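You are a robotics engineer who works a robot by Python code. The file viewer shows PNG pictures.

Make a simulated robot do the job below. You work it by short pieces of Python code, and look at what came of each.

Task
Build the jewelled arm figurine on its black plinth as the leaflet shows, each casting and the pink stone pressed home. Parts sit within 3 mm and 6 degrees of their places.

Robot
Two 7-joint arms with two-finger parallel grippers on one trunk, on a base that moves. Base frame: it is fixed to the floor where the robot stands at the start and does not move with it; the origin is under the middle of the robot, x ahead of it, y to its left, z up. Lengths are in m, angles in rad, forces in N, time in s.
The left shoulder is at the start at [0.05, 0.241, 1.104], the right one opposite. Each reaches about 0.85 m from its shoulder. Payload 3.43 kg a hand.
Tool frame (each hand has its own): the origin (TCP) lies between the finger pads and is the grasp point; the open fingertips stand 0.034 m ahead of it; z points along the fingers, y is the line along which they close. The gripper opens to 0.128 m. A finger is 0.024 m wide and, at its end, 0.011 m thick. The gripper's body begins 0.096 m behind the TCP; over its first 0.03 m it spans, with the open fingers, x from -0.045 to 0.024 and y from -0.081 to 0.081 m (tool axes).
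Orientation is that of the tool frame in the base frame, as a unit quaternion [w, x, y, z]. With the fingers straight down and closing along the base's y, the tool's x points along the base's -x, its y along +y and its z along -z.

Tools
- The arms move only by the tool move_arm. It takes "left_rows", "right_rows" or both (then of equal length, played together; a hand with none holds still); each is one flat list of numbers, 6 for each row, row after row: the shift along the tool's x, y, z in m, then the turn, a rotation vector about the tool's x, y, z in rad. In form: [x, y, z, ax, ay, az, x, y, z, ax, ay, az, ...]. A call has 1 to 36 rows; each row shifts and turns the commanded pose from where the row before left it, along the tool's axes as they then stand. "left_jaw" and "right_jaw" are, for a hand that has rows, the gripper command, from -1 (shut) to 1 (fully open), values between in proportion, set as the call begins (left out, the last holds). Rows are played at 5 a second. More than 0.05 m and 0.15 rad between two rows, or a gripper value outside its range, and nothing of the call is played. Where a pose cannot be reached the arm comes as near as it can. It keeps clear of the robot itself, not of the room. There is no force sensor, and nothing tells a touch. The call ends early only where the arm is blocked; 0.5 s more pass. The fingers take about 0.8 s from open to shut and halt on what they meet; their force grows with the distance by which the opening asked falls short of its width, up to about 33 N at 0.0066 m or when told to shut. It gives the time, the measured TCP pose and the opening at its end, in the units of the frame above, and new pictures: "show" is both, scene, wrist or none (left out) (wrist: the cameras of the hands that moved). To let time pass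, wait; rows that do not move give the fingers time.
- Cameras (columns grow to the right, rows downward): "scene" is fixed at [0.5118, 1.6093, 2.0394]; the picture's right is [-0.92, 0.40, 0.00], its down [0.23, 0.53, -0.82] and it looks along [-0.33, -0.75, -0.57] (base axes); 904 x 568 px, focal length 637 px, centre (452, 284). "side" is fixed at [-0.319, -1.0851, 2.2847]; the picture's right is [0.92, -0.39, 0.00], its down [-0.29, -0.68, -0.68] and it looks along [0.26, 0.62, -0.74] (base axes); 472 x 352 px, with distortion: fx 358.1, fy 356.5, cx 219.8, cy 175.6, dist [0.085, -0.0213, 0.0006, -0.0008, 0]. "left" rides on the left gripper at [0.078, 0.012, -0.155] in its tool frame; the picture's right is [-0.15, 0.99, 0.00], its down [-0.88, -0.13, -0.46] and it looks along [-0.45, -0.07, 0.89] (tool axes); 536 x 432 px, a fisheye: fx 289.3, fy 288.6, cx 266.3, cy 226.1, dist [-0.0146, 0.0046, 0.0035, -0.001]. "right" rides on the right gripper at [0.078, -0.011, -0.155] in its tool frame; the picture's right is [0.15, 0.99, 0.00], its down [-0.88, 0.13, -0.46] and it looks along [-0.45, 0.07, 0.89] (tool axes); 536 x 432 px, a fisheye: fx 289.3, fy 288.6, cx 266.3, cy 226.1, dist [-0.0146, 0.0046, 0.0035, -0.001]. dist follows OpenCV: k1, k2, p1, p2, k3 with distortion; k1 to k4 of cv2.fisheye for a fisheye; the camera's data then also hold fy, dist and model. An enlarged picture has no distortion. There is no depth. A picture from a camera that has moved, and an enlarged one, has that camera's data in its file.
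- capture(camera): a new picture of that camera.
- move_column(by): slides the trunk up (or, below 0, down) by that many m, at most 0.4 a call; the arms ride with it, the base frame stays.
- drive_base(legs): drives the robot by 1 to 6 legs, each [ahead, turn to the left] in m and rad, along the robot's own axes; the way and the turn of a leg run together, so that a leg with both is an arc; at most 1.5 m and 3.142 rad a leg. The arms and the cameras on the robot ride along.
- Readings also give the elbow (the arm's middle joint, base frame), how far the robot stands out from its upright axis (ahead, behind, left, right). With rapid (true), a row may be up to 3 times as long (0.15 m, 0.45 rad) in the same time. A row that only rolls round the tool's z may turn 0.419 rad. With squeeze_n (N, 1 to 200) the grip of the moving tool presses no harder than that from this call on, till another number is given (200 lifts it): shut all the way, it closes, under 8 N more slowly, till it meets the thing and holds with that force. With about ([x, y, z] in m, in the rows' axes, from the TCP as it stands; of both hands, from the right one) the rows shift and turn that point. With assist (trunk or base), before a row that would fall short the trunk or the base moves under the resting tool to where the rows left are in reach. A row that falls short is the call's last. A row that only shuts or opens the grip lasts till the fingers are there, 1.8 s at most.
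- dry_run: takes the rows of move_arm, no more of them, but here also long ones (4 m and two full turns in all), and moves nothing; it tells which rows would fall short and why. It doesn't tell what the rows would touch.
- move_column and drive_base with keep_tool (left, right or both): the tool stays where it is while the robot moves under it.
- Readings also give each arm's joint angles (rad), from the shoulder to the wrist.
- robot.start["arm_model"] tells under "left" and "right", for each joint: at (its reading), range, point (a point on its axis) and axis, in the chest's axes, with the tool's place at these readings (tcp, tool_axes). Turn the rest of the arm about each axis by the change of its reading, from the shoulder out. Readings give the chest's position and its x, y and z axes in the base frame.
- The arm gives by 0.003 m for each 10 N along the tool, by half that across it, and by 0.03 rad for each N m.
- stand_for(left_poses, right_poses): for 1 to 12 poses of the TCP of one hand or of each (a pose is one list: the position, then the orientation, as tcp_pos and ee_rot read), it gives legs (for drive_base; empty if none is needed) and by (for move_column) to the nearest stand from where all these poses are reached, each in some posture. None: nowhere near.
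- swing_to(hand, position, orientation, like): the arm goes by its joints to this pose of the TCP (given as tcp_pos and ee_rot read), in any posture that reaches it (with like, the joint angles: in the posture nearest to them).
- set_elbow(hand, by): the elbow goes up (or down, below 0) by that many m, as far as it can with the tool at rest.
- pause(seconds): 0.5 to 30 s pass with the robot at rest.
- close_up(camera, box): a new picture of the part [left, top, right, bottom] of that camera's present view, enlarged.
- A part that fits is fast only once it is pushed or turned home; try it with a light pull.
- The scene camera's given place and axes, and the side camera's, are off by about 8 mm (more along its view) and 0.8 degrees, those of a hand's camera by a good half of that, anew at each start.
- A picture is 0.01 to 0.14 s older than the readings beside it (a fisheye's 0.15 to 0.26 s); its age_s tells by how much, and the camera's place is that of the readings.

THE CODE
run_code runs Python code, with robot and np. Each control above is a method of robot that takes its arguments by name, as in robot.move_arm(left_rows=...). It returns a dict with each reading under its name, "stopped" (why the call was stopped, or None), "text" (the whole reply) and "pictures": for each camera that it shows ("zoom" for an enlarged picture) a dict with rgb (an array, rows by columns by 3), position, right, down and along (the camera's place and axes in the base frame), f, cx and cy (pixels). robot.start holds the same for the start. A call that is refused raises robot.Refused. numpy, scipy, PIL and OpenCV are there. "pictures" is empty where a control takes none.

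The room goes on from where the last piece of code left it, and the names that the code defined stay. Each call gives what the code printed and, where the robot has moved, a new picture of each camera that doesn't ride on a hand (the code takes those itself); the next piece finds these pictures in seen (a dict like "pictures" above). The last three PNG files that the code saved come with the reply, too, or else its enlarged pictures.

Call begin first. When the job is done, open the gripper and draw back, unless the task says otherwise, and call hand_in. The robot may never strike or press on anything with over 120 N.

Request:
begin()

```text
The code runs in /workdir/runs/start0.
t: 0.0
left_tcp_pos: [0.3664, -0.0695, 1.0241]
left_ee_rot: [0.0, -0.001, 1.0, -0.001]
left_width: 0.1281
left_joint angles: [1.808, -0.007, -1.326, 1.517, -1.339, 1.819, -1.559]
left_elbow: [0.3483, 0.2184, 1.1827]
right_tcp_pos: [0.3137, -0.4014, 1.0763]
right_ee_rot: [0.0, 0.0, 1.0, 0.001]
right_width: 0.128
right_joint angles: [-0.014, 1.857, 0.546, 1.967, -1.075, 1.916, -2.573]
right_elbow: [0.0679, -0.5372, 1.2019]
trunk travel left (down, up): [-0.275, 0.126]
robot x, y, heading: [0.0003, -0.0007, -0.001]
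stands out: [0.419, 0.28, 0.294, 0.605]
chest position: [0.0017, 0.0003, 1.1025]
chest axes: [[1.0, 0.0, 0.0], [0.0, 1.0, 0.0], [0.0, 0.0, 1.0]]
at 0 s; pictures: scene, side
```

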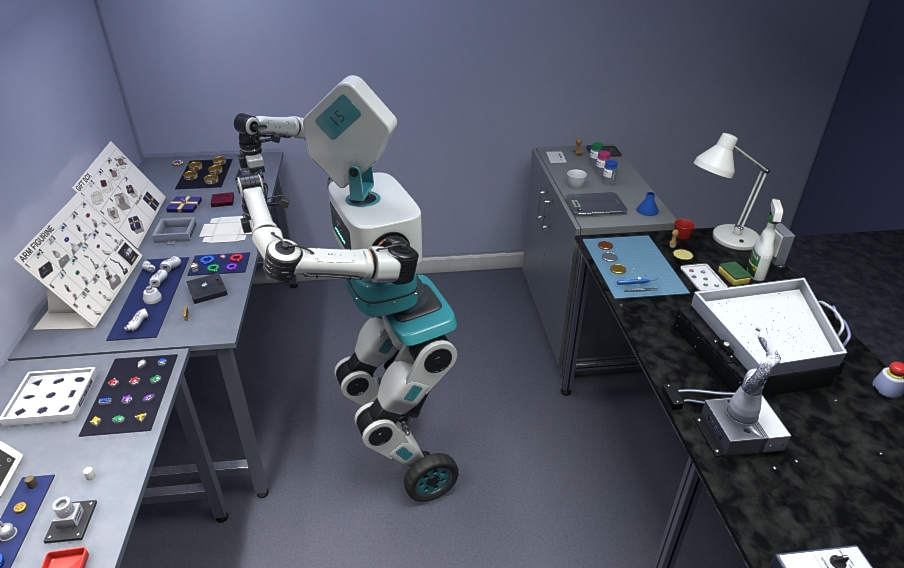

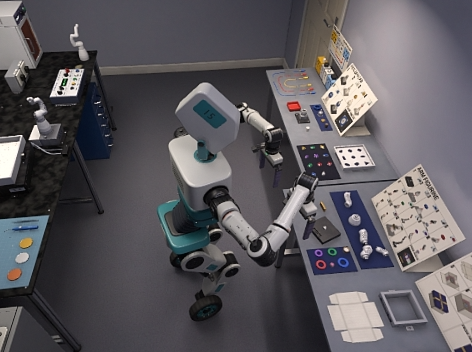

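```python
from PIL import Image
import cv2, json
def save(p,name):
    Image.fromarray(p['rgb']).save(name)
r=robot.close_up(camera='scene',box=[0,180,160,340]); save(r['pictures']['zoom'],'a.png'); print(r['text'])
r=robot.close_up(camera='scene',box=[100,235,260,355]); save(r['pictures']['zoom'],'b.png')
r=robot.close_up(camera='side',box=[360,160,472,280]); save(r['pictures']['zoom'],'c.png')
print(robot.start.keys())
print(robot.start['arm_model'])
print({k:v for k,v in r['pictures']['zoom'].items() if k!='rgb'})
```

```text
3.55 times; it has an f, cx and cy of its own
dict_keys(['stopped', 'text', 't', 'left_tcp_pos', 'left_ee_rot', 'left_width', 'left_joint angles', 'left_elbow', 'right_tcp_pos', 'right_ee_rot', 'right_width', 'right_joint angles', 'right_elbow', 'trunk travel left (down, up)', 'robot x, y, heading', 'stands out', 'chest position', 'chest axes', 'pictures', 'arm_model'])
{'left': {'at': [1.80903, -0.00716, -1.32662, 1.51704, -1.33849, 1.81881, -1.55875], 'range': [[-1.15192, 2.96706], [-0.40143, 2.56563], [-2.56563, 2.56563], [0.03491, 2.51327], [-2.86234, 2.86234], [-2.00713, 2.00713], [-3.00197, 3.00197]], 'point': [[0.05, 0.1768, 0.0], [0.05, 0.2412, 0.0], [0.1404, 0.2405, 0.0219], [0.35, 0.2195, 0.0778], [0.3683, 0.1274, 0.1058], [0.366, -0.0704, 0.1559], [0.366, -0.0704, 0.1009]], 'axis': [[0.0, -1.0, 0.0], [-0.2359, 0.0, 0.9718], [-0.9717, 0.0071, -0.2359], [0.2273, -0.2417, -0.9434], [0.0115, 0.9693, -0.2456], [0.9999, -0.0119, 0.0], [0.0, 0.0, 1.0]], 'slides': [False, False, False, False, False, False, False], 'tcp': [0.366, -0.0704, -0.0801], 'tool_axes': [[-1.0, -0.0001, 0.0], [-0.0001, 1.0, 0.0], [0.0, 0.0, -1.0]]}, 'right': {'at': [-0.01344, 1.85686, 0.54542, 1.96786, -1.07425, 1.9169, -2.57296], 'range': [[-1.15192, 2.96706], [-0.40143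, 2.56563], [-2.56563, 2.56563], [0.03491, 2.51327], [-2.86234, 2.86234], [-2.00713, 2.00713], [-3.00197, 3.00197]], 'point': [[0.05, -0.1767, 0.0], [0.05, -0.2411, 0.0], [0.0504, -0.3304, 0.0262], [0.0684, -0.5356, 0.0972], [0.1513, -0.5036, 0.1387], [0.3131, -0.4004, 0.2079], [0.3131, -0.4004, 0.1529]], 'axis': [[0.0, -1.0, 0.0], [-0.9999, 0.0, 0.0135], [0.0038, -0.9594, 0.2821], [-0.5077, 0.2412, 0.8271], [0.793, 0.506, 0.3392], [-0.5379, 0.843, -0.0001], [0.0, -0.0001, -1.0]], 'slides': [False, False, False, False, False, False, False], 'tcp': [0.313, -0.4004, -0.0281], 'tool_axes': [[-1.0, 0.0006, 0.0], [0.0006, 1.0, -0.0001], [0.0, -0.0001, -1.0]]}}
{'position': array([-0.319 , -1.0851,  2.2847]), 'right': array([ 0.9208, -0.3901,  0.    ]), 'down': array([-0.2872, -0.6778, -0.6769]), 'along': array([ 0.2641,  0.6232, -0.7361]), 'f': 1060.0, 'cx': -256.3, 'cy': 45.9, 'age_s': 0.109}
at 0 s; pictures: a.png, b.png, c.png
```

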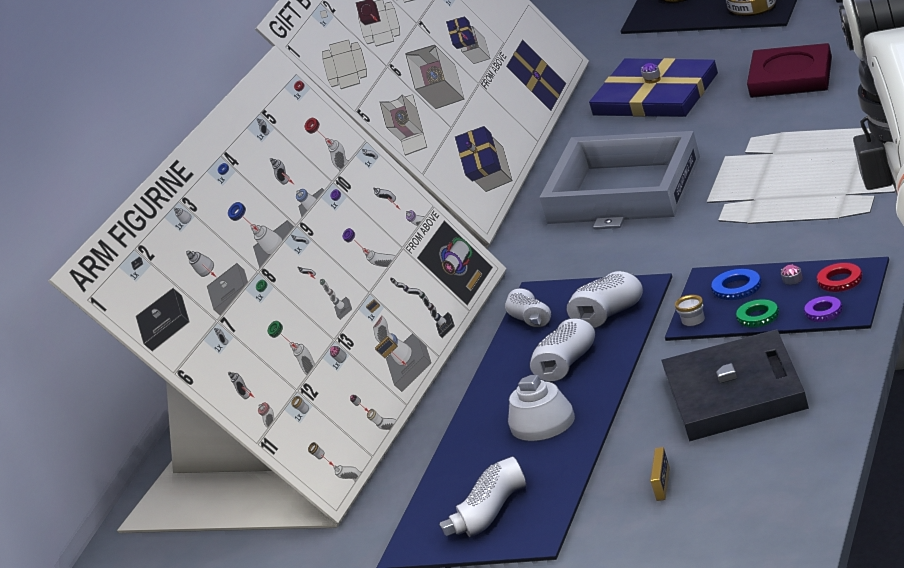

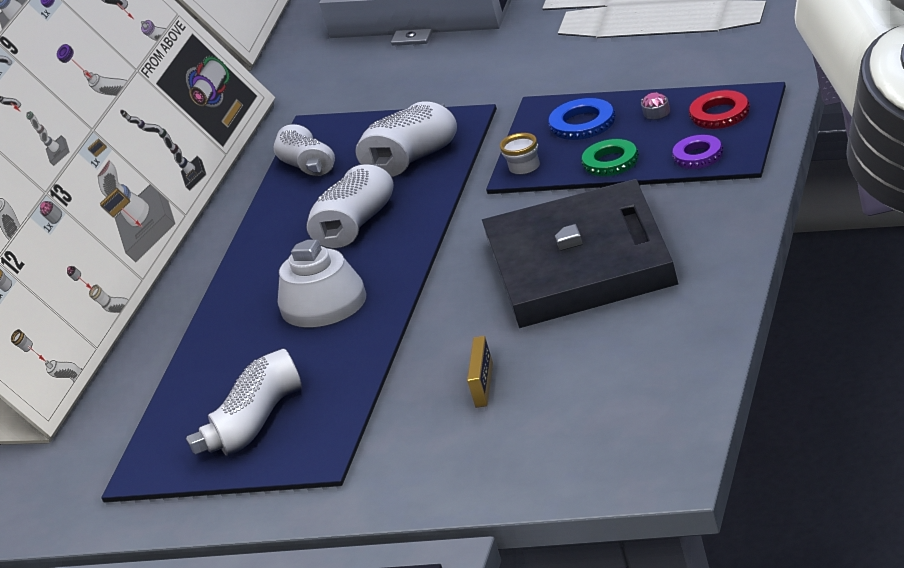

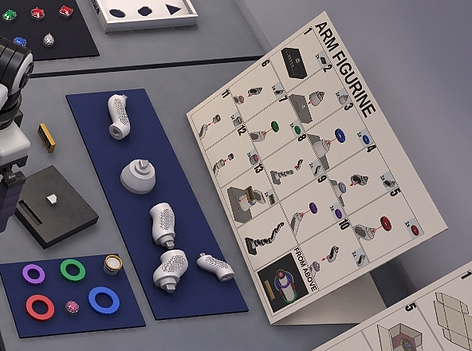

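```python
r=robot.capture(camera='left'); save(r['pictures']['left'],'a.png'); print(r['text']); print({k:v for k,v in r['pictures']['left'].items() if k!='rgb'})
r=robot.capture(camera='right'); save(r['pictures']['right'],'b.png')
r=robot.close_up(camera='scene',box=[10,195,150,335]); save(r['pictures']['zoom'],'c.png'); print(r['text'])
```

```text
taken
{'position': array([ 0.2881, -0.058 ,  1.1795]), 'right': array([1.469e-01, 9.891e-01, 6.000e-04]), 'down': array([ 0.8803, -0.1309,  0.4561]), 'along': array([ 0.4512, -0.0665, -0.8899]), 'f': 289.3, 'cx': 266.3, 'cy': 226.1, 'fy': 288.6, 'dist': array([-0.0146,  0.0046,  0.0035, -0.001 ]), 'model': 'fisheye', 'age_s': 0.183}
4.06 times; it has an f, cx and cy of its own
at 0 s; pictures: a.png, b.png, c.png
```

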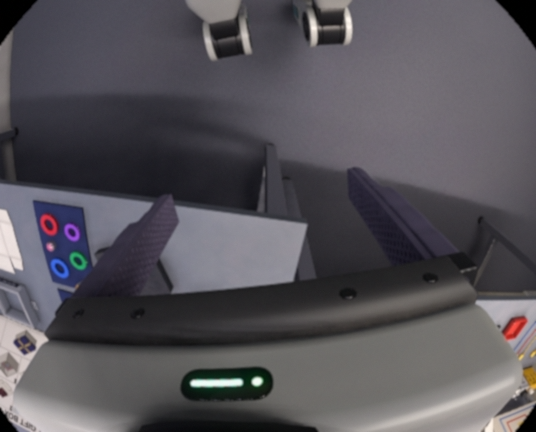

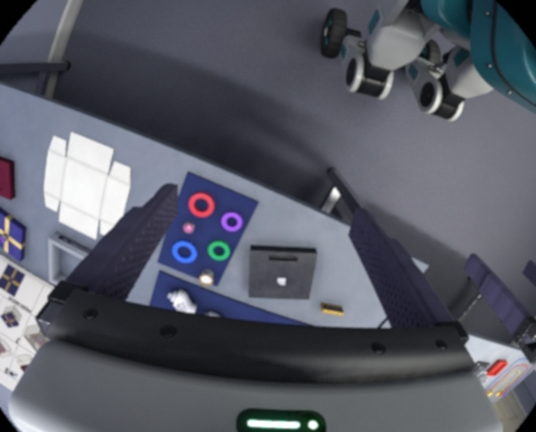

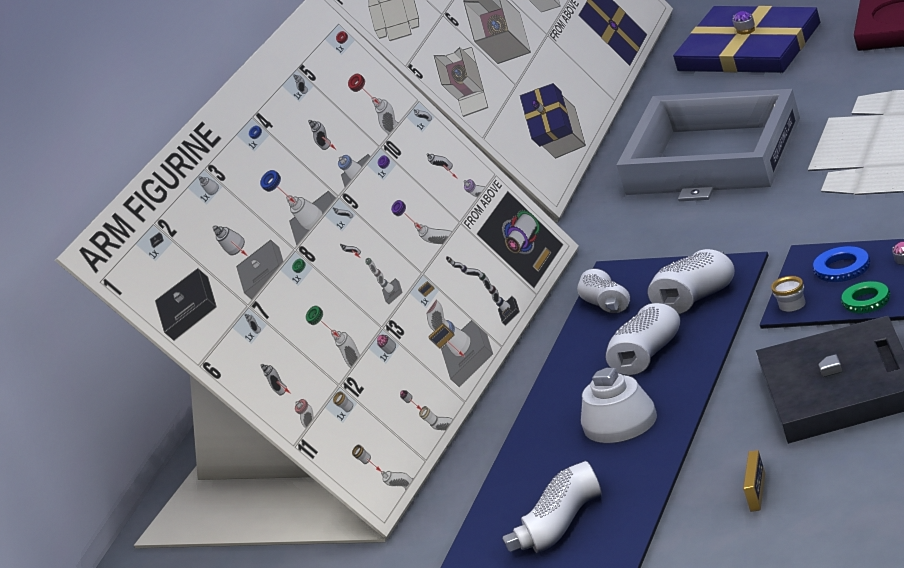

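```python
from scipy.spatial.transform import Rotation as Rot
np.set_printoptions(precision=4,suppress=True,linewidth=150)
def ray(p,u,v):
    f=p['f']; fy=p.get('fy',f)
    x=(u-p['cx'])/f; y=(v-p['cy'])/fy
    d=p.get('dist',None)
    if d is not None:
        K=np.array([[f,0,p['cx']],[0,fy,p['cy']],[0,0,1.]])
        pt=np.array([[[u,v]]],float)
        if p.get('model')=='fisheye':
            th_d=np.hypot(x,y); th=th_d
            for _ in range(20):
                th=th_d/(1+d[0]*th**2+d[1]*th**4+d[2]*th**6+d[3]*th**8)
            s=np.sin(th)/max(th_d,1e-9)
            w=np.array(p['right'])*x*s+np.array(p['down'])*y*s+np.array(p['along'])*np.cos(th)
            return w/np.linalg.norm(w)
        x,y=cv2.undistortPoints(pt,K,np.array(d,float))[0,0]
    w=np.array(p['right'])*x+np.array(p['down'])*y+np.array(p['along'])
    return w/np.linalg.norm(w)
def proj(p,X):
    X=np.atleast_2d(np.array(X,float))-p['position']
    c=np.stack([X@p['right'],X@p['down'],X@p['along']],1)
    f=p['f']; fy=p.get('fy',f); d=p.get('dist',None)
    if d is not None and p.get('model')=='fisheye':
        r=np.hypot(c[:,0],c[:,1]); th=np.arctan2(r,c[:,2])
        td=th*(1+d[0]*th**2+d[1]*th**4+d[2]*th**6+d[3]*th**8)
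        x=c[:,0]/np.maximum(r,1e-9)*td; y=c[:,1]/np.maximum(r,1e-9)*td
    else:
        x=c[:,0]/c[:,2]; y=c[:,1]/c[:,2]
        if d is not None:
            r2=x*x+y*y; k=1+d[0]*r2+d[1]*r2**2+d[4]*r2**3
            x,y=x*k+2*d[2]*x*y+d[3]*(r2+2*x*x), y*k+d[2]*(r2+2*y*y)+2*d[3]*x*y
    return np.stack([x*f+p['cx'],y*fy+p['cy']],1)
def onz(p,u,v,z):
    d=ray(p,u,v); o=np.array(p['position']); return o+d*(z-o[2])/d[2]
def tri(obs):
    A=np.zeros((3,3)); b=np.zeros(3)
    for p,u,v in obs:
        d=ray(p,u,v); M=np.eye(3)-np.outer(d,d); A+=M; b+=M@p['position']
    X=np.linalg.solve(A,b)
    res=[np.linalg.norm((np.eye(3)-np.outer(ray(p,u,v),ray(p,u,v)))@(X-p['position'])) for p,u,v in obs]
    return X,np.array(res)
def zoom(cam,box,name=None):
    r=robot.close_up(camera=cam,box=[float(b) for b in box]); p=r['pictures']['zoom']
    if name: save(p,name)
    return p
S0=robot.start['pictures']['scene']; D0=robot.start['pictures']['side']
print({k:v for k,v in D0.items() if k!='rgb'})
zs=zoom('scene',[100,235,260,355]); zd=zoom('side',[360,160,472,280]); zl=zoom('scene',[0,180,160,340])
for n,a,b in [('plinth peg',(568,232),(52,198)),('pink',(655,101),(73,306)),('red',(718,105),(40,307)),('blue',(580,115),(104,299)),('basepeg',(305,247),(143,163)),('matcorner',(103,499),(146,89)),('matc2',(342,484),(66,96))]:
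    print(n,tri([(zs,*a),(zd,*b)]))
for n,a,b in [('TL',(52,278),(324,12)),('BL',(338,523),(187,112)),('BR',(506,270),(272,323)),('TR',(283,45),(447,227))]:
    print(n,tri([(zl,*a),(zd,*b)]))
```

```text
{'position': array([-0.319 , -1.0851,  2.2847]), 'right': array([ 0.9208, -0.3901,  0.    ]), 'down': array([-0.2872, -0.6778, -0.6769]), 'along': array([ 0.2641,  0.6232, -0.7361]), 'f': 358.1, 'cx': 219.8, 'cy': 175.6, 'fy': 356.5, 'dist': array([ 0.085 , -0.0213,  0.0006, -0.0008,  0.    ]), 'model': 'radial', 'age_s': 0.109}
plinth peg (array([ 0.5669, -0.3479,  0.7951]), array([0.0076, 0.0076]))
pink (array([ 0.4874, -0.5266,  0.782 ]), array([0.0068, 0.0068]))
red (array([ 0.4421, -0.5066,  0.7782]), array([0.0083, 0.0083]))
blue (array([ 0.5424, -0.5341,  0.7785]), array([0.0074, 0.0074]))
basepeg (array([ 0.7358, -0.3603,  0.821 ]), array([0.0077, 0.0077]))
matcorner (array([ 0.8813, -0.1962,  0.769 ]), array([0.0045, 0.0045]))
matc2 (array([ 0.7364, -0.1512,  0.7674]), array([0.0063, 0.0063]))
TL (array([ 1.05  , -0.3285,  1.0336]), array([0.0053, 0.0053]))
BL (array([ 0.9124, -0.2734,  0.7735]), array([0.0045, 0.0045]))
BR (array([ 0.7613, -0.6681,  0.7704]), array([0.0047, 0.0047]))
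TR (array([ 0.8957, -0.7202,  1.0345]), array([0.0017, 0.0017]))
at 0 s; pictures: 008_zoom.png, 009_zoom.png, 010_zoom.png
```

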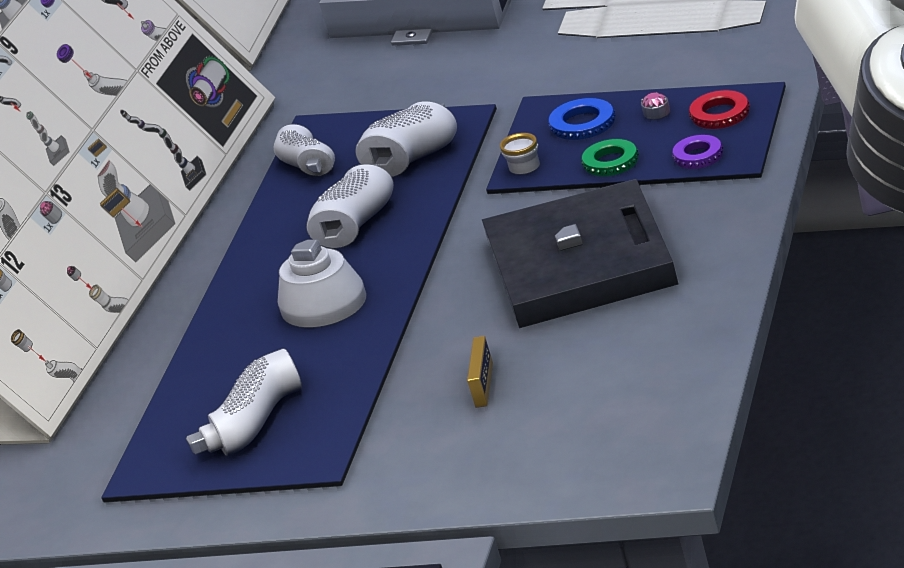

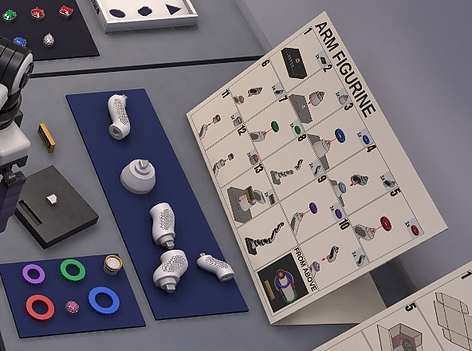

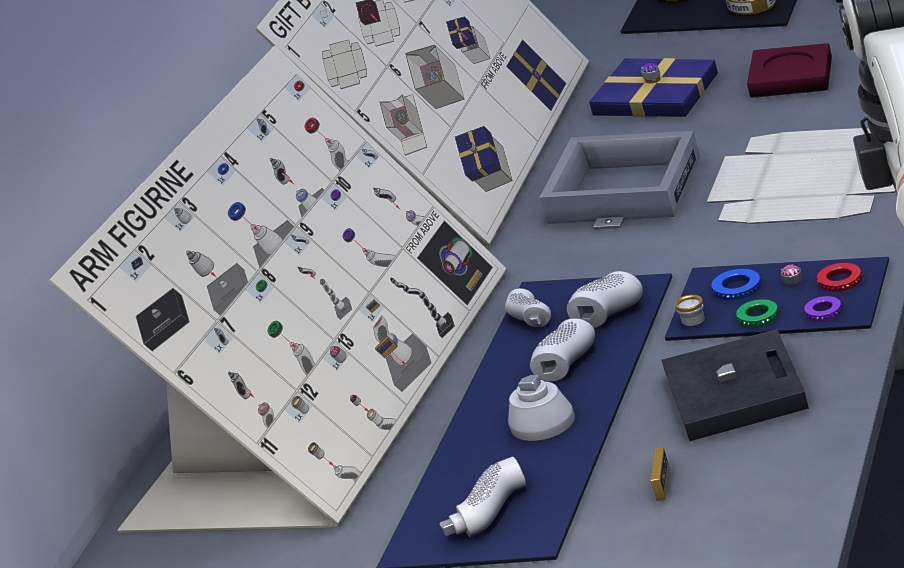

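```python
ST=dict(robot.start)
def upd(r):
    for k,v in r.items():
        if k not in('pictures','text'): ST[k]=v
    return r
def q2R(q): q=np.array(q); return Rot.from_quat([q[1],q[2],q[3],q[0]]).as_matrix()
def R2q(R): q=Rot.from_matrix(R).as_quat(); return [float(q[3]),float(q[0]),float(q[1]),float(q[2])]
def pose(h): return np.array(ST[h+'_tcp_pos'],float), q2R(ST[h+'_ee_rot'])
def unit(v): v=np.array(v,float); return v/np.linalg.norm(v)
def frame(z,x=None,y=None):
    z=unit(z)
    if x is not None:
        x=np.array(x,float); x=unit(x-z*(x@z)); y=np.cross(z,x)
    else:
        y=np.array(y,float); y=unit(y-z*(y@z)); x=np.cross(y,z)
    return np.stack([x,y,z],1)
def mkrows(p0,R0,p1,R1,step=0.03,astep=0.12,nmin=1):
    rv=Rot.from_matrix(R0.T@R1).as_rotvec()
    n=max(nmin,int(np.ceil(np.linalg.norm(p1-p0)/step)),int(np.ceil(np.linalg.norm(rv)/astep)))
    rows=[]; R=R0.copy(); dR=Rot.from_rotvec(rv/n).as_matrix()
    for i in range(n):
        rows.append(list(R.T@((p1-p0)/n))+list(rv/n)); R=R@dR
    return rows
def flat(rows): return [float(x) for r in rows for x in r]
def dry(h,p1,R1,step=0.045,astep=0.14):
    p0,R0=pose(h); rows=mkrows(p0,R0,np.array(p1,float),R1,step,astep)
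    if len(rows)>36: rows=mkrows(p0,R0,np.array(p1,float),R1,10,10,36)
    return robot.dry_run(**{h+'_rows':flat(rows)})['text']
def go(h,p1,R1=None,step=0.03,astep=0.12,jaw=None,verbose=True,**kw):
    p0,R0=pose(h); p1=np.array(p1,float)
    if R1 is None: R1=R0
    rows=mkrows(p0,R0,p1,R1,step,astep)
    for i in range(0,len(rows),36):
        a={h+'_rows':flat(rows[i:i+36])}
        if jaw is not None: a[h+'_jaw']=jaw
        r=upd(robot.move_arm(**a,**kw))
        if r['stopped']: print('STOPPED',r['stopped']); break
    p,R=pose(h)
    if verbose: print(h,'at',p,'err mm',(p-p1)*1000,'ang deg %.2f'%np.degrees(np.linalg.norm(Rot.from_matrix(R1.T@R).as_rotvec())),'w',ST[h+'_width'],'t',ST['t'])
    return r
zL=unit([0.816,-0.312,-0.55])
RL=frame(zL,x=[0,0,-1])
pL=np.array([0.905,-0.497,0.90])-zL*0.26-RL[:,0]*0.05
print(pL,RL)
print(dry('right',pL,RL))
```

```text
[ 0.7244 -0.4279  1.0808] [[-0.4976  0.3571  0.7904]
 [ 0.1903  0.9341 -0.3022]
 [-0.8463  0.     -0.5328]]
every row is in reach
at 0 s; pictures: scene, side
```

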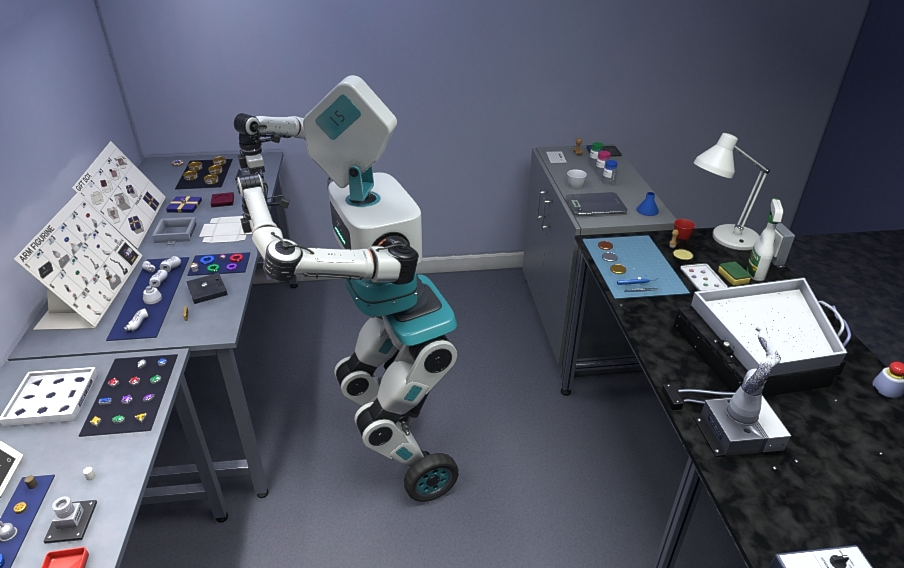

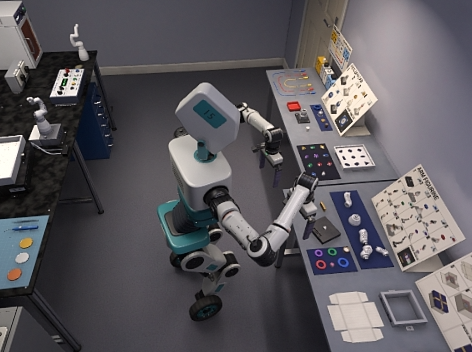

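```python
go('right',pL,RL)
r=robot.capture(camera='right'); save(r['pictures']['right'],'a.png'); PL=r['pictures']['right']
print(proj(PL,[[1.05,-0.3285,1.0336],[0.9124,-0.2734,0.7735],[0.7613,-0.6681,0.7704],[0.8957,-0.7202,1.0345]]))
```

```text
right at [ 0.7242 -0.4271  1.0786] err mm [-0.1659  0.834  -2.2347] ang deg 0.19 w 0.128 t 3.3
[[380.4    228.7585]
 [422.5184  52.7794]
 [144.5323   6.7485]
 [127.2234 194.6516]]
at 3 s; pictures: scene, side, a.png
```

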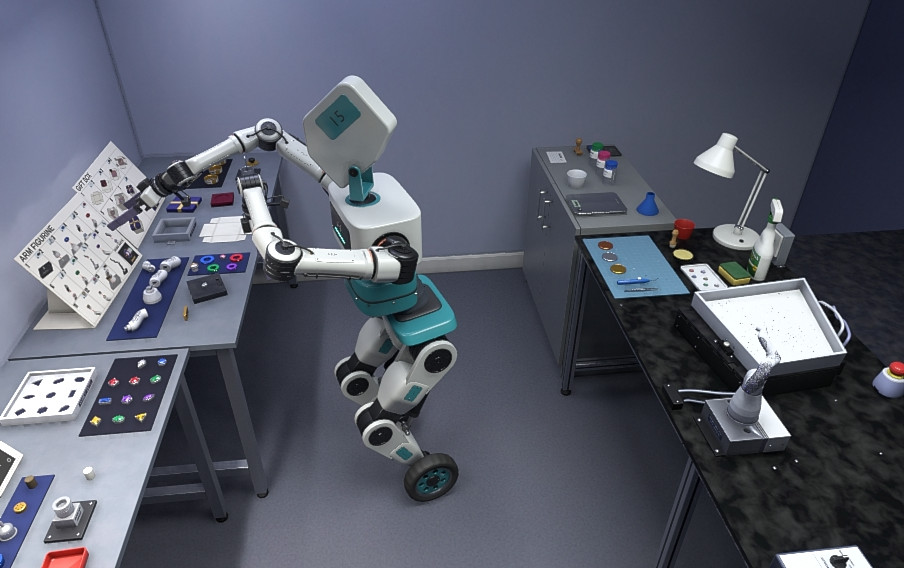

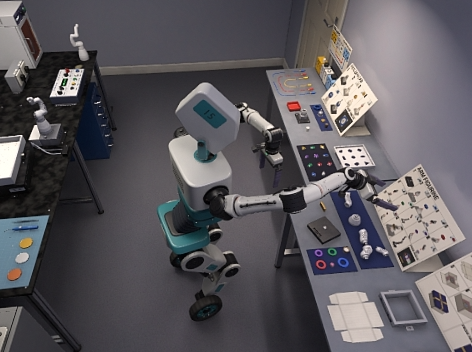

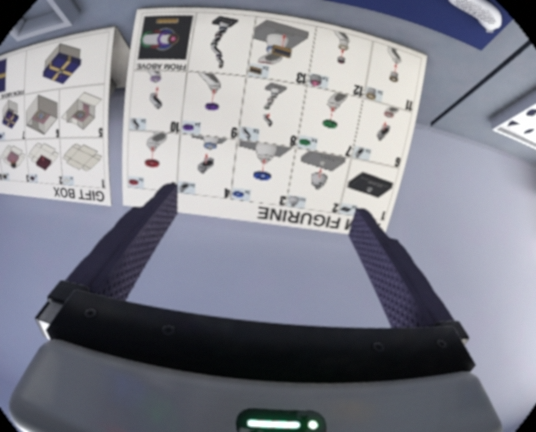

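```python
LC=dict(TL=np.array([1.05,-0.3285,1.0336]),BL=np.array([0.9124,-0.2734,0.7735]),BR=np.array([0.7613,-0.6681,0.7704]),TR=np.array([0.8957,-0.7202,1.0345]))
def rect(p,O,ex,ey,w,h,res):
    us,vs=np.meshgrid(np.arange(int(w/res)),np.arange(int(h/res)))
    X=O+us.reshape(-1,1)*res*ex+vs.reshape(-1,1)*res*ey
    uv=proj(p,X).astype(np.float32)
    return cv2.remap(p['rgb'],uv[:,0].reshape(us.shape),uv[:,1].reshape(us.shape),cv2.INTER_CUBIC,borderValue=(0,0,0)), ((uv[:,0]>2)&(uv[:,0]<p['rgb'].shape[1]-3)&(uv[:,1]>2)&(uv[:,1]<p['rgb'].shape[0]-3)).reshape(us.shape)
ex=unit(LC['BR']-LC['BL']+LC['TR']-LC['TL']); ey=unit(LC['BL']-LC['TL']+LC['BR']-LC['TR']); ey=unit(ey-ex*(ex@ey))
def mosaic(cam,O,ex,ey,w,h,res,boxes):
    out=None
    for b in boxes:
        p=zoom(cam,b); im,m=rect(p,O,ex,ey,w,h,res)
        if out is None: out=np.zeros_like(im)
        out[m]=im[m]
    return out
boxes=[[x,y,x+90,y+72] for y in (0,58,116,170) for x in (115,190,265,340)]
O=LC['TL']-ex*0.01-ey*0.01
M=mosaic('right',O,ex,ey,0.45,0.33,0.00022,boxes)
print(M.shape)
Image.fromarray(M).save('leaf.png')
```

```text
(1500, 2045, 3)
at 3 s; pictures: none, as the robot has not moved
```

View /workdir/runs/start0/leaf.png

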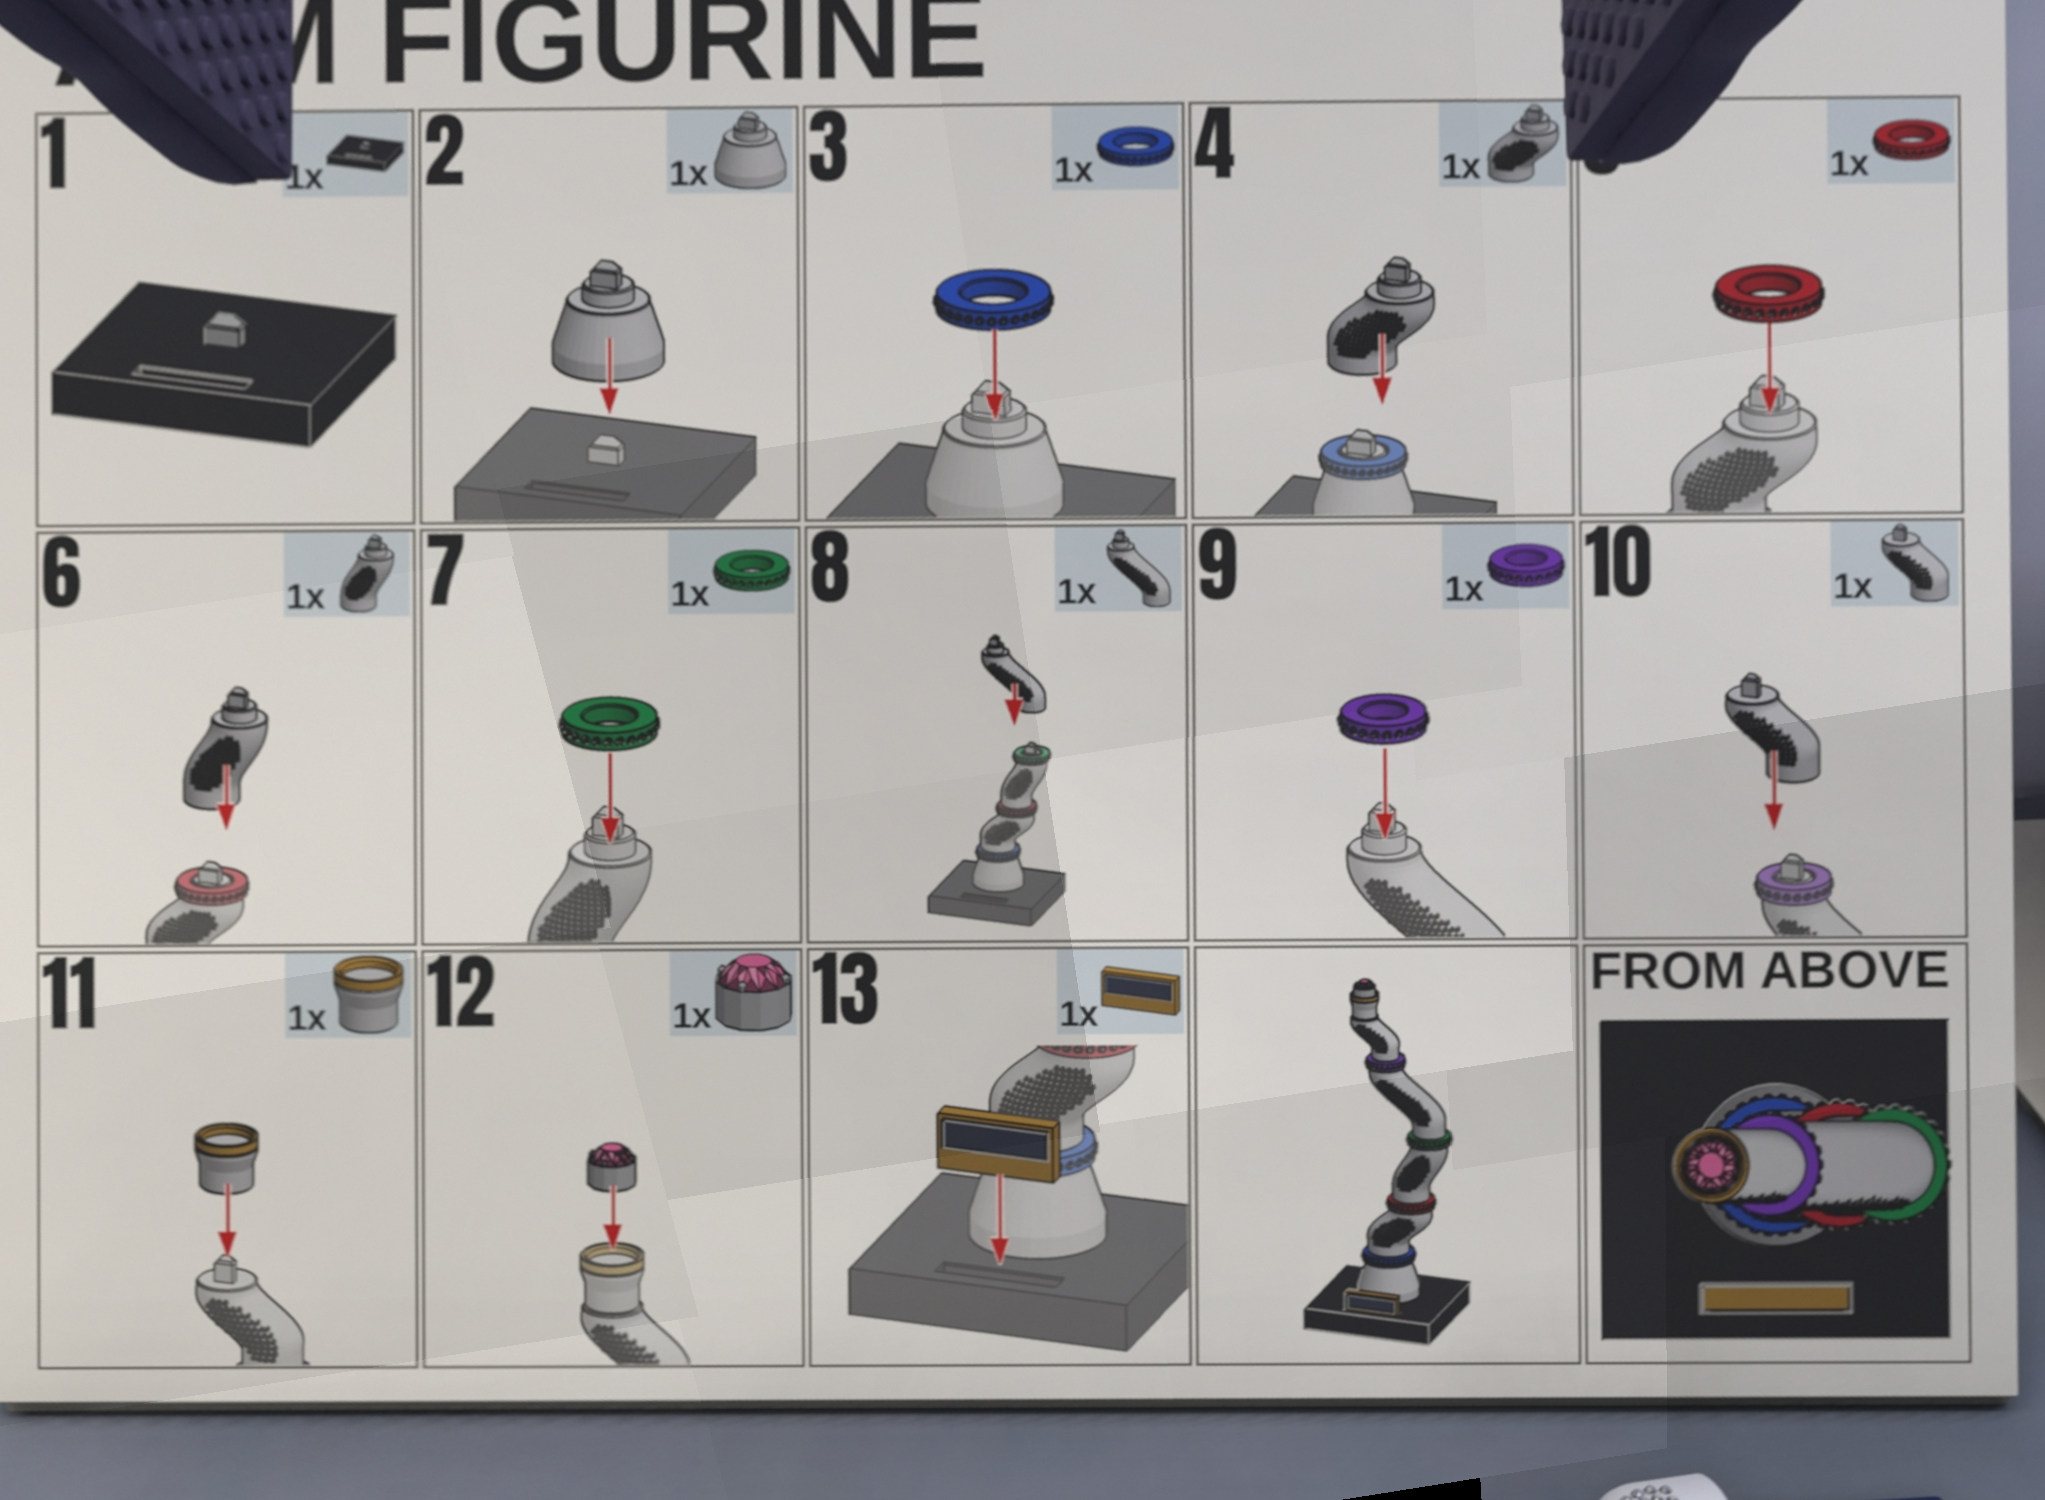

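```python
def crop(M,b,s): 
    return cv2.resize(M[b[1]:b[3],b[0]:b[2]],None,fx=s,fy=s,interpolation=cv2.INTER_CUBIC)
Image.fromarray(crop(M,[30,230,1200,530],1.6)).save('a.png')
Image.fromarray(crop(M,[1190,930,1990,1380],2)).save('b.png')
Image.fromarray(np.hstack([crop(M,[1280,230,1480,530],3),crop(M,[120,660,320,960],3),crop(M,[1680,660,1880,960],3)])).save('c.png')
```

```text
at 3 s; pictures: a.png, b.png, c.png
```

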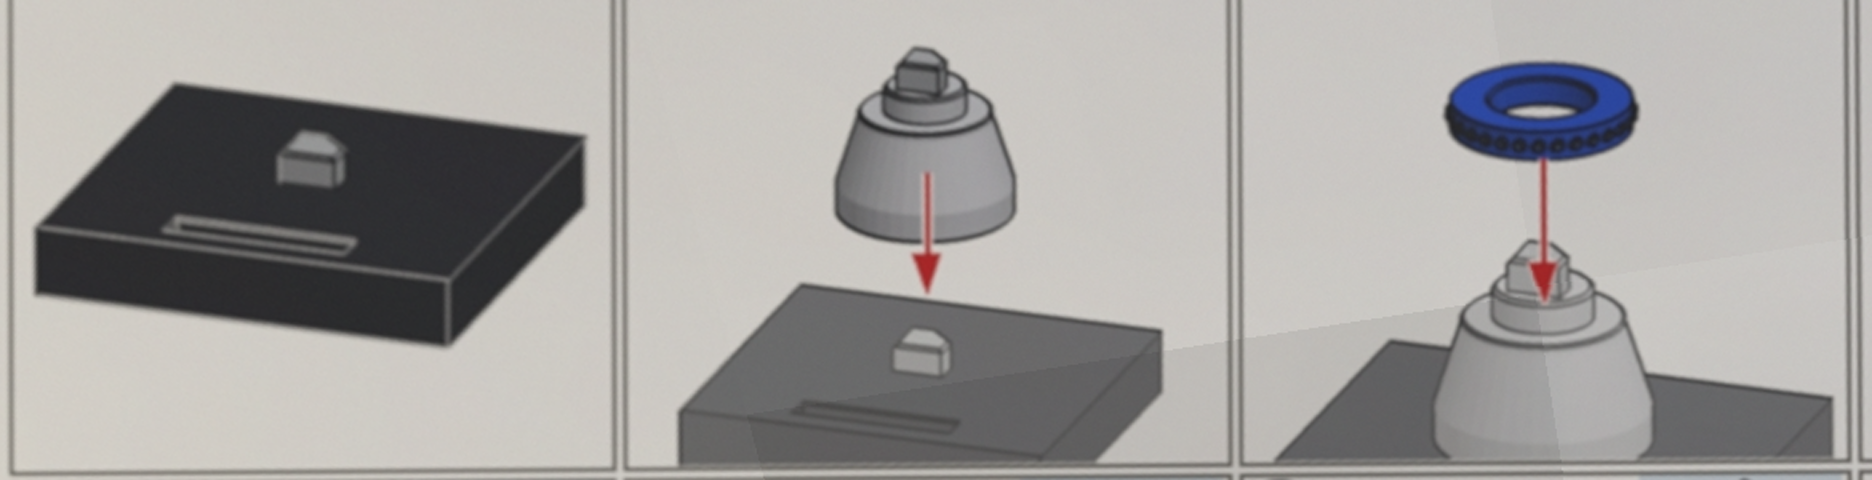

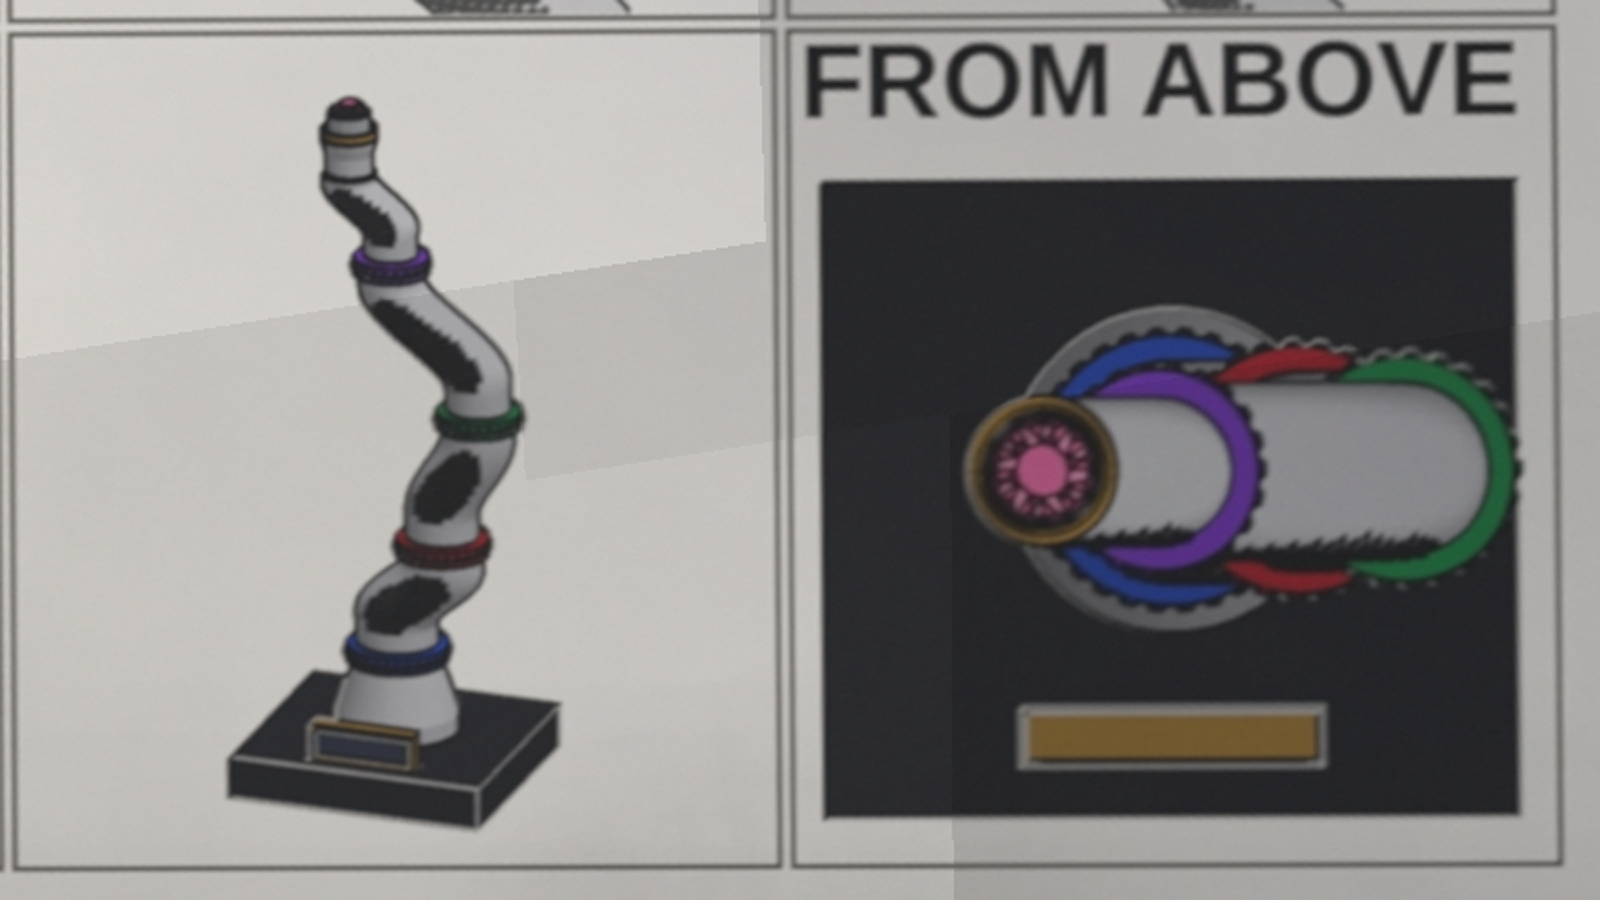

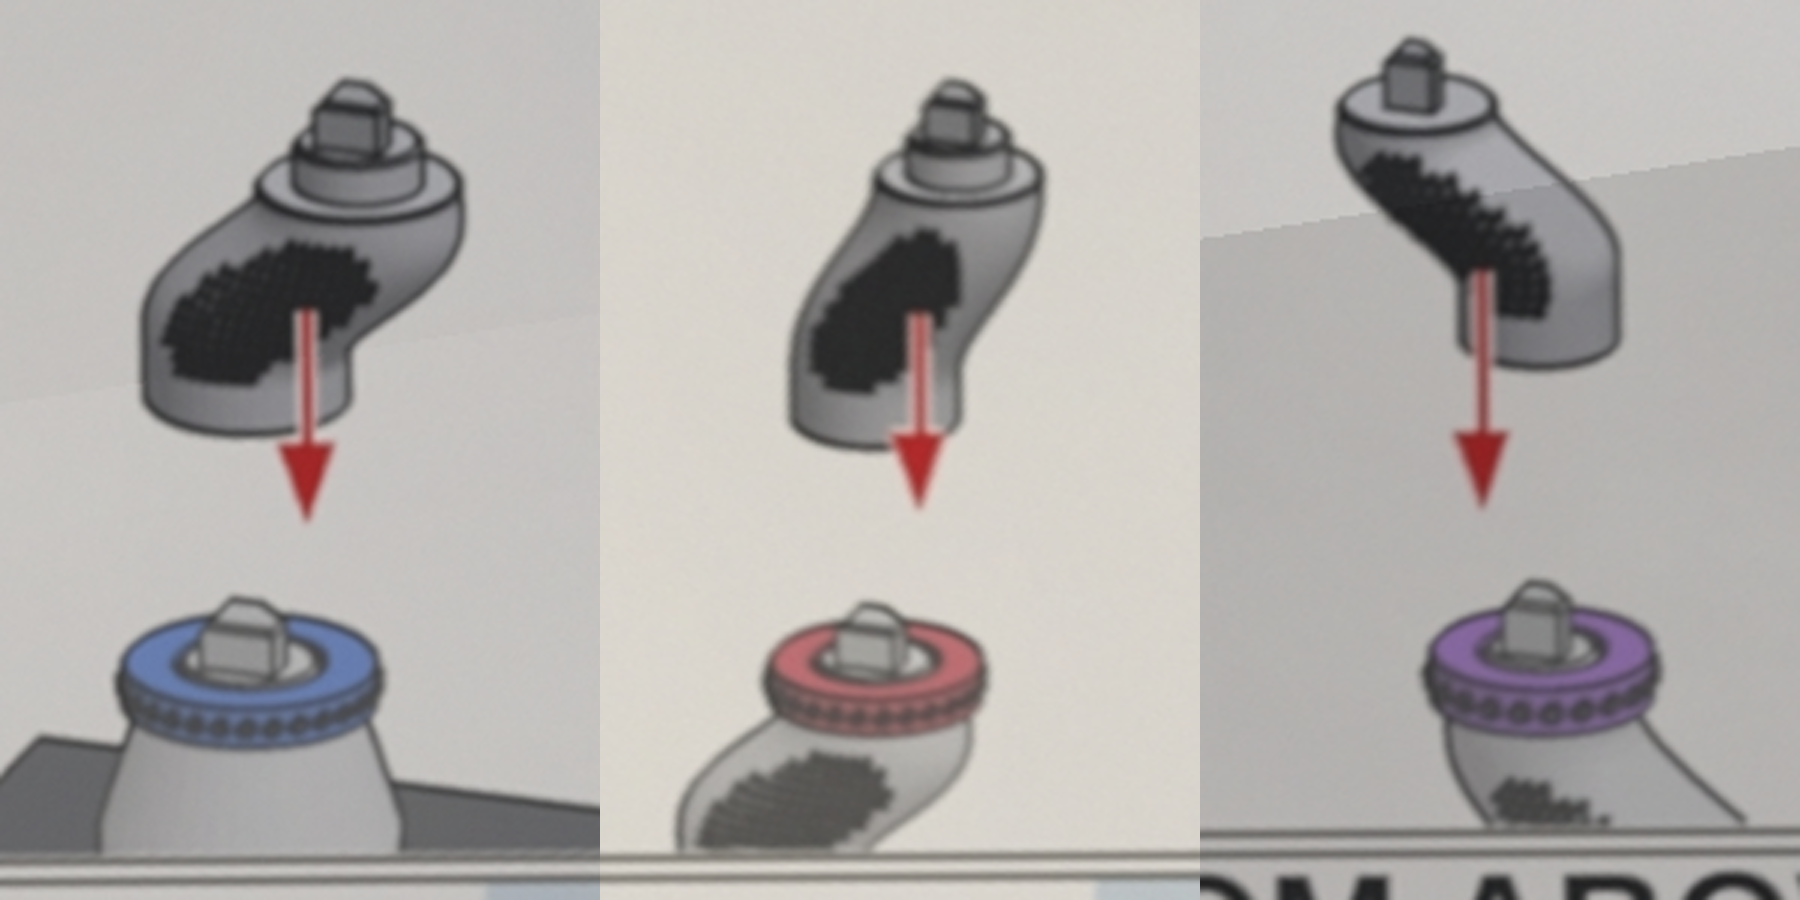

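```python
import time
t0=time.time(); p=zoom('right',[115,0,205,72]); print(time.time()-t0)
print({k:v for k,v in p.items() if k!='rgb'},p['rgb'].shape)
print({k:v for k,v in PL.items() if k!='rgb'})
print(pose('right'))
Rd=frame([0.45,-0.1,-0.89],x=[-1,0.2,0])
print(dry('right',[0.72,-0.42,1.0],Rd))
go('right',[0.72,-0.42,1.0],Rd)
r=robot.capture(camera='right'); save(r['pictures']['right'],'a.png')
```

```text
1.6735460758209229
{'position': array([ 0.559 , -0.3765,  1.0973]), 'right': array([ 0.2807,  0.9515, -0.1261]), 'down': array([0.1281, 0.0932, 0.9874]), 'along': array([ 0.9512, -0.2933, -0.0957]), 'f': 963.8, 'cx': 756.9, 'cy': 1118.6, 'age_s': 0.171} (536, 536, 3)
{'position': array([ 0.559 , -0.3765,  1.0973]), 'right': array([ 0.2807,  0.9515, -0.1261]), 'down': array([0.1281, 0.0932, 0.9874]), 'along': array([ 0.9512, -0.2933, -0.0957]), 'f': 289.3, 'cx': 266.3, 'cy': 226.1, 'fy': 288.6, 'dist': array([-0.0146,  0.0046,  0.0035, -0.001 ]), 'model': 'fisheye', 'age_s': 0.171}
(array([ 0.7242, -0.4271,  1.0786]), array([[-0.5005,  0.3573,  0.7886],
       [ 0.1906,  0.934 , -0.3022],
       [-0.8445, -0.001 , -0.5355]]))
right hand would fall short: row 4 (row 4: joint 1, 2 at its end (1 is at the shoulder); short by 0.009 m and 0.07 rad; another posture of the arm reaches the last pose; with assist the robot looks for a place from which the rows are in reach)
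right at [ 0.7181 -0.4209  1.0097] err mm [-1.9 -0.9  9.7] ang deg 3.69 w 0.128 t 4.8
at 5 s; pictures: scene, side, a.png
```

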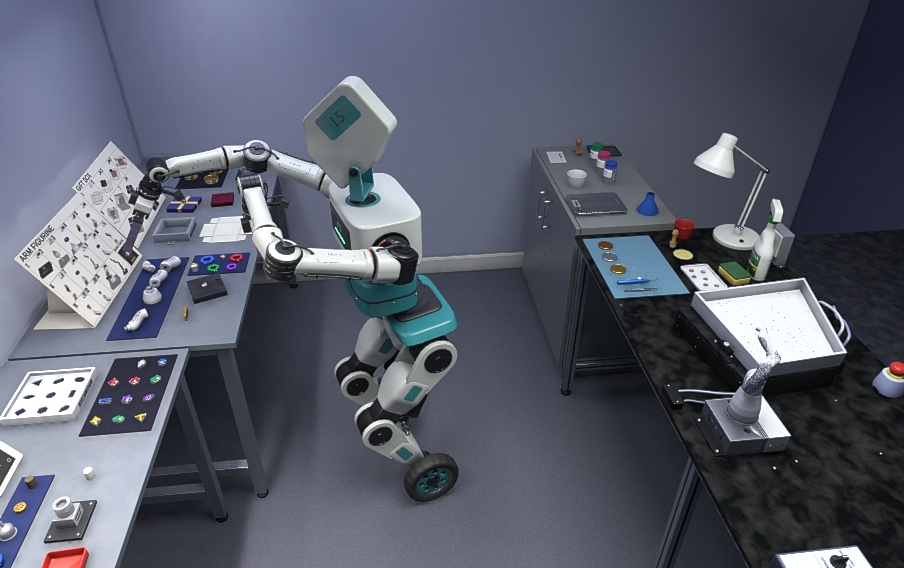

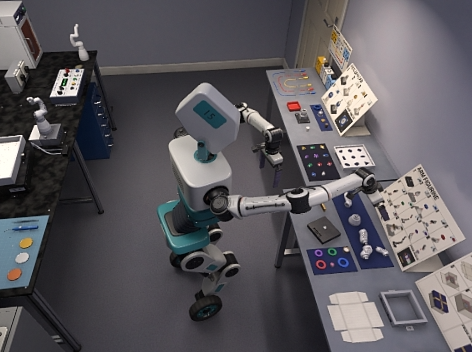

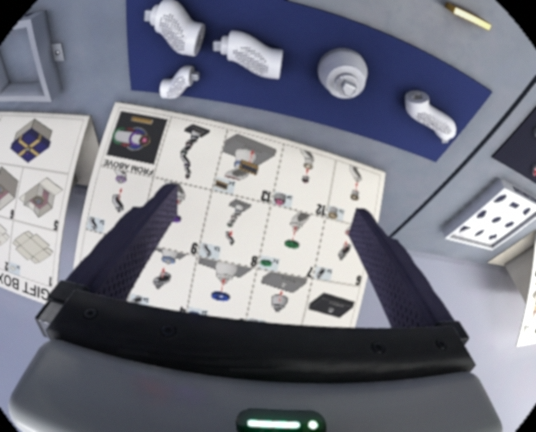

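```python
zoom('right',[135,0,295,110],'a.png'); zoom('right',[305,35,470,150],'b.png')
for n,u,v in [('c1 peg',148,14),('c1 sock',200,40),('c2 peg',215,46),('c2 sock',282,65),('c4 peg',198,74),('c4 sock',165,92),('c3 sock',414,99),('c3 peg',452,138),('base',343,73)]:
    print(n,onz(r['pictures']['right'],u,v,0.785))
for n,u,v in [('edge',234,348),('edge2',284,153),('edge3',9,358),('t2',190,347),('t2b',118,567)]:
    print(n,onz(S0,u,v,0.765))
```

```text
c1 peg [ 0.6372 -0.5687  0.785 ]
c1 sock [ 0.6836 -0.5149  0.785 ]
c2 peg [ 0.694  -0.4988  0.785 ]
c2 sock [ 0.7252 -0.424   0.785 ]
c4 peg [ 0.7298 -0.5276  0.785 ]
c4 sock [ 0.7503 -0.58    0.785 ]
c3 sock [ 0.7623 -0.2553  0.785 ]
c3 peg [ 0.8196 -0.1751  0.785 ]
base [ 0.7345 -0.3523  0.785 ]
edge [ 0.5296 -0.0113  0.765 ]
edge2 [ 0.0937 -1.4204  0.765 ]
edge3 [ 1.1528 -0.2335  0.765 ]
t2 [ 0.6521 -0.0698  0.765 ]
t2b [0.8584 0.6221 0.765 ]
at 5 s; pictures: a.png, b.png
```

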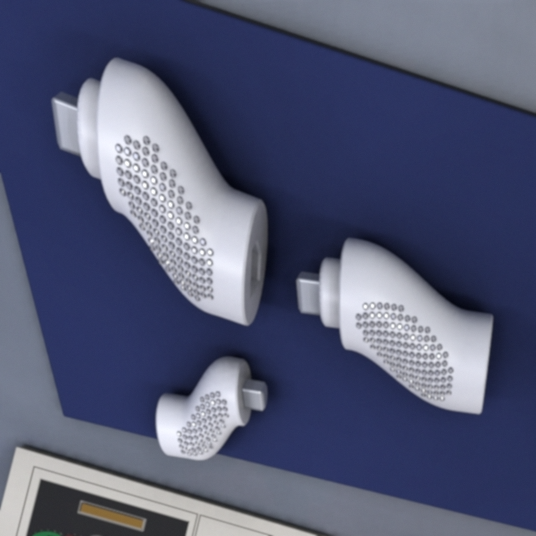

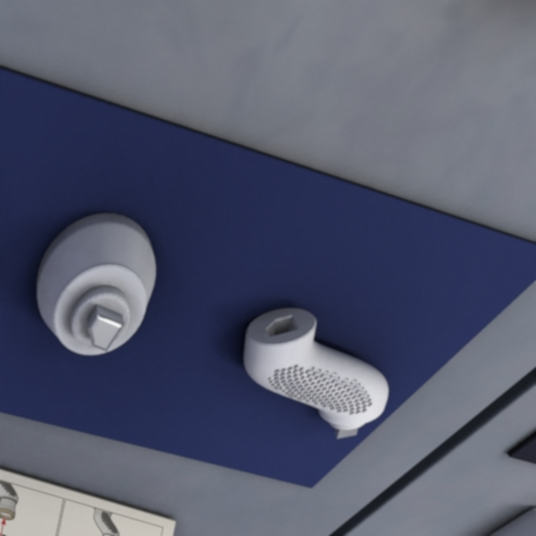

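```python
from scipy.optimize import least_squares
AM=robot.start['arm_model']
def fk(h,q,allp=False):
    m=AM[h]; R=np.eye(3); t=np.zeros(3); pts=[]
    for i in range(7):
        a=unit(m['axis'][i]); p=np.array(m['point'][i])
        pts.append(R@p+t)
        Ri=Rot.from_rotvec(a*(q[i]-m['at'][i])).as_matrix()
        t=R@(p-Ri@p)+t; R=R@Ri
    P=R@np.array(m['tcp'])+t; Rt=R@np.array(m['tool_axes']).T
    return (P,Rt,np.array(pts)) if allp else (P,Rt)
def chest(): return np.array(ST['chest position']), np.array(ST['chest axes']).T
print(ST['right_joint angles'],ST['chest position'],ST['stands out'])
P,Rt=fk('right',ST['right_joint angles']); c,Rc=chest(); print(Rc@P+c,pose('right')[0]); print(Rc@Rt-pose('right')[1])
RD=frame([0,0,-1],x=[-1,0,0])
print(dry('right',[0.36,-0.42,1.05],RD))
go('right',[0.36,-0.42,1.05],RD)
print(ST['right_joint angles'],ST['stands out'])
```

```text
[-1.143, 2.564, 0.923, 0.763, -1.213, 1.051, -2.82] [0.0002, 0.0007, 1.1014] [0.76, 0.28, 0.295, 0.502]
[ 0.7185 -0.4209  1.0089] [ 0.7181 -0.4209  1.0097]
[[ 0.0007 -0.0002  0.0013]
 [-0.0003  0.     -0.    ]
 [-0.0013  0.0001  0.0008]]
every row is in reach
right at [ 0.3604 -0.4166  1.0516] err mm [0.4 3.4 1.6] ang deg 0.54 w 0.128 t 7.8
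[-0.396, 1.852, 0.822, 1.848, -1.201, 1.878, -2.637] [0.419, 0.28, 0.295, 0.601]
at 8 s; pictures: scene, side
```

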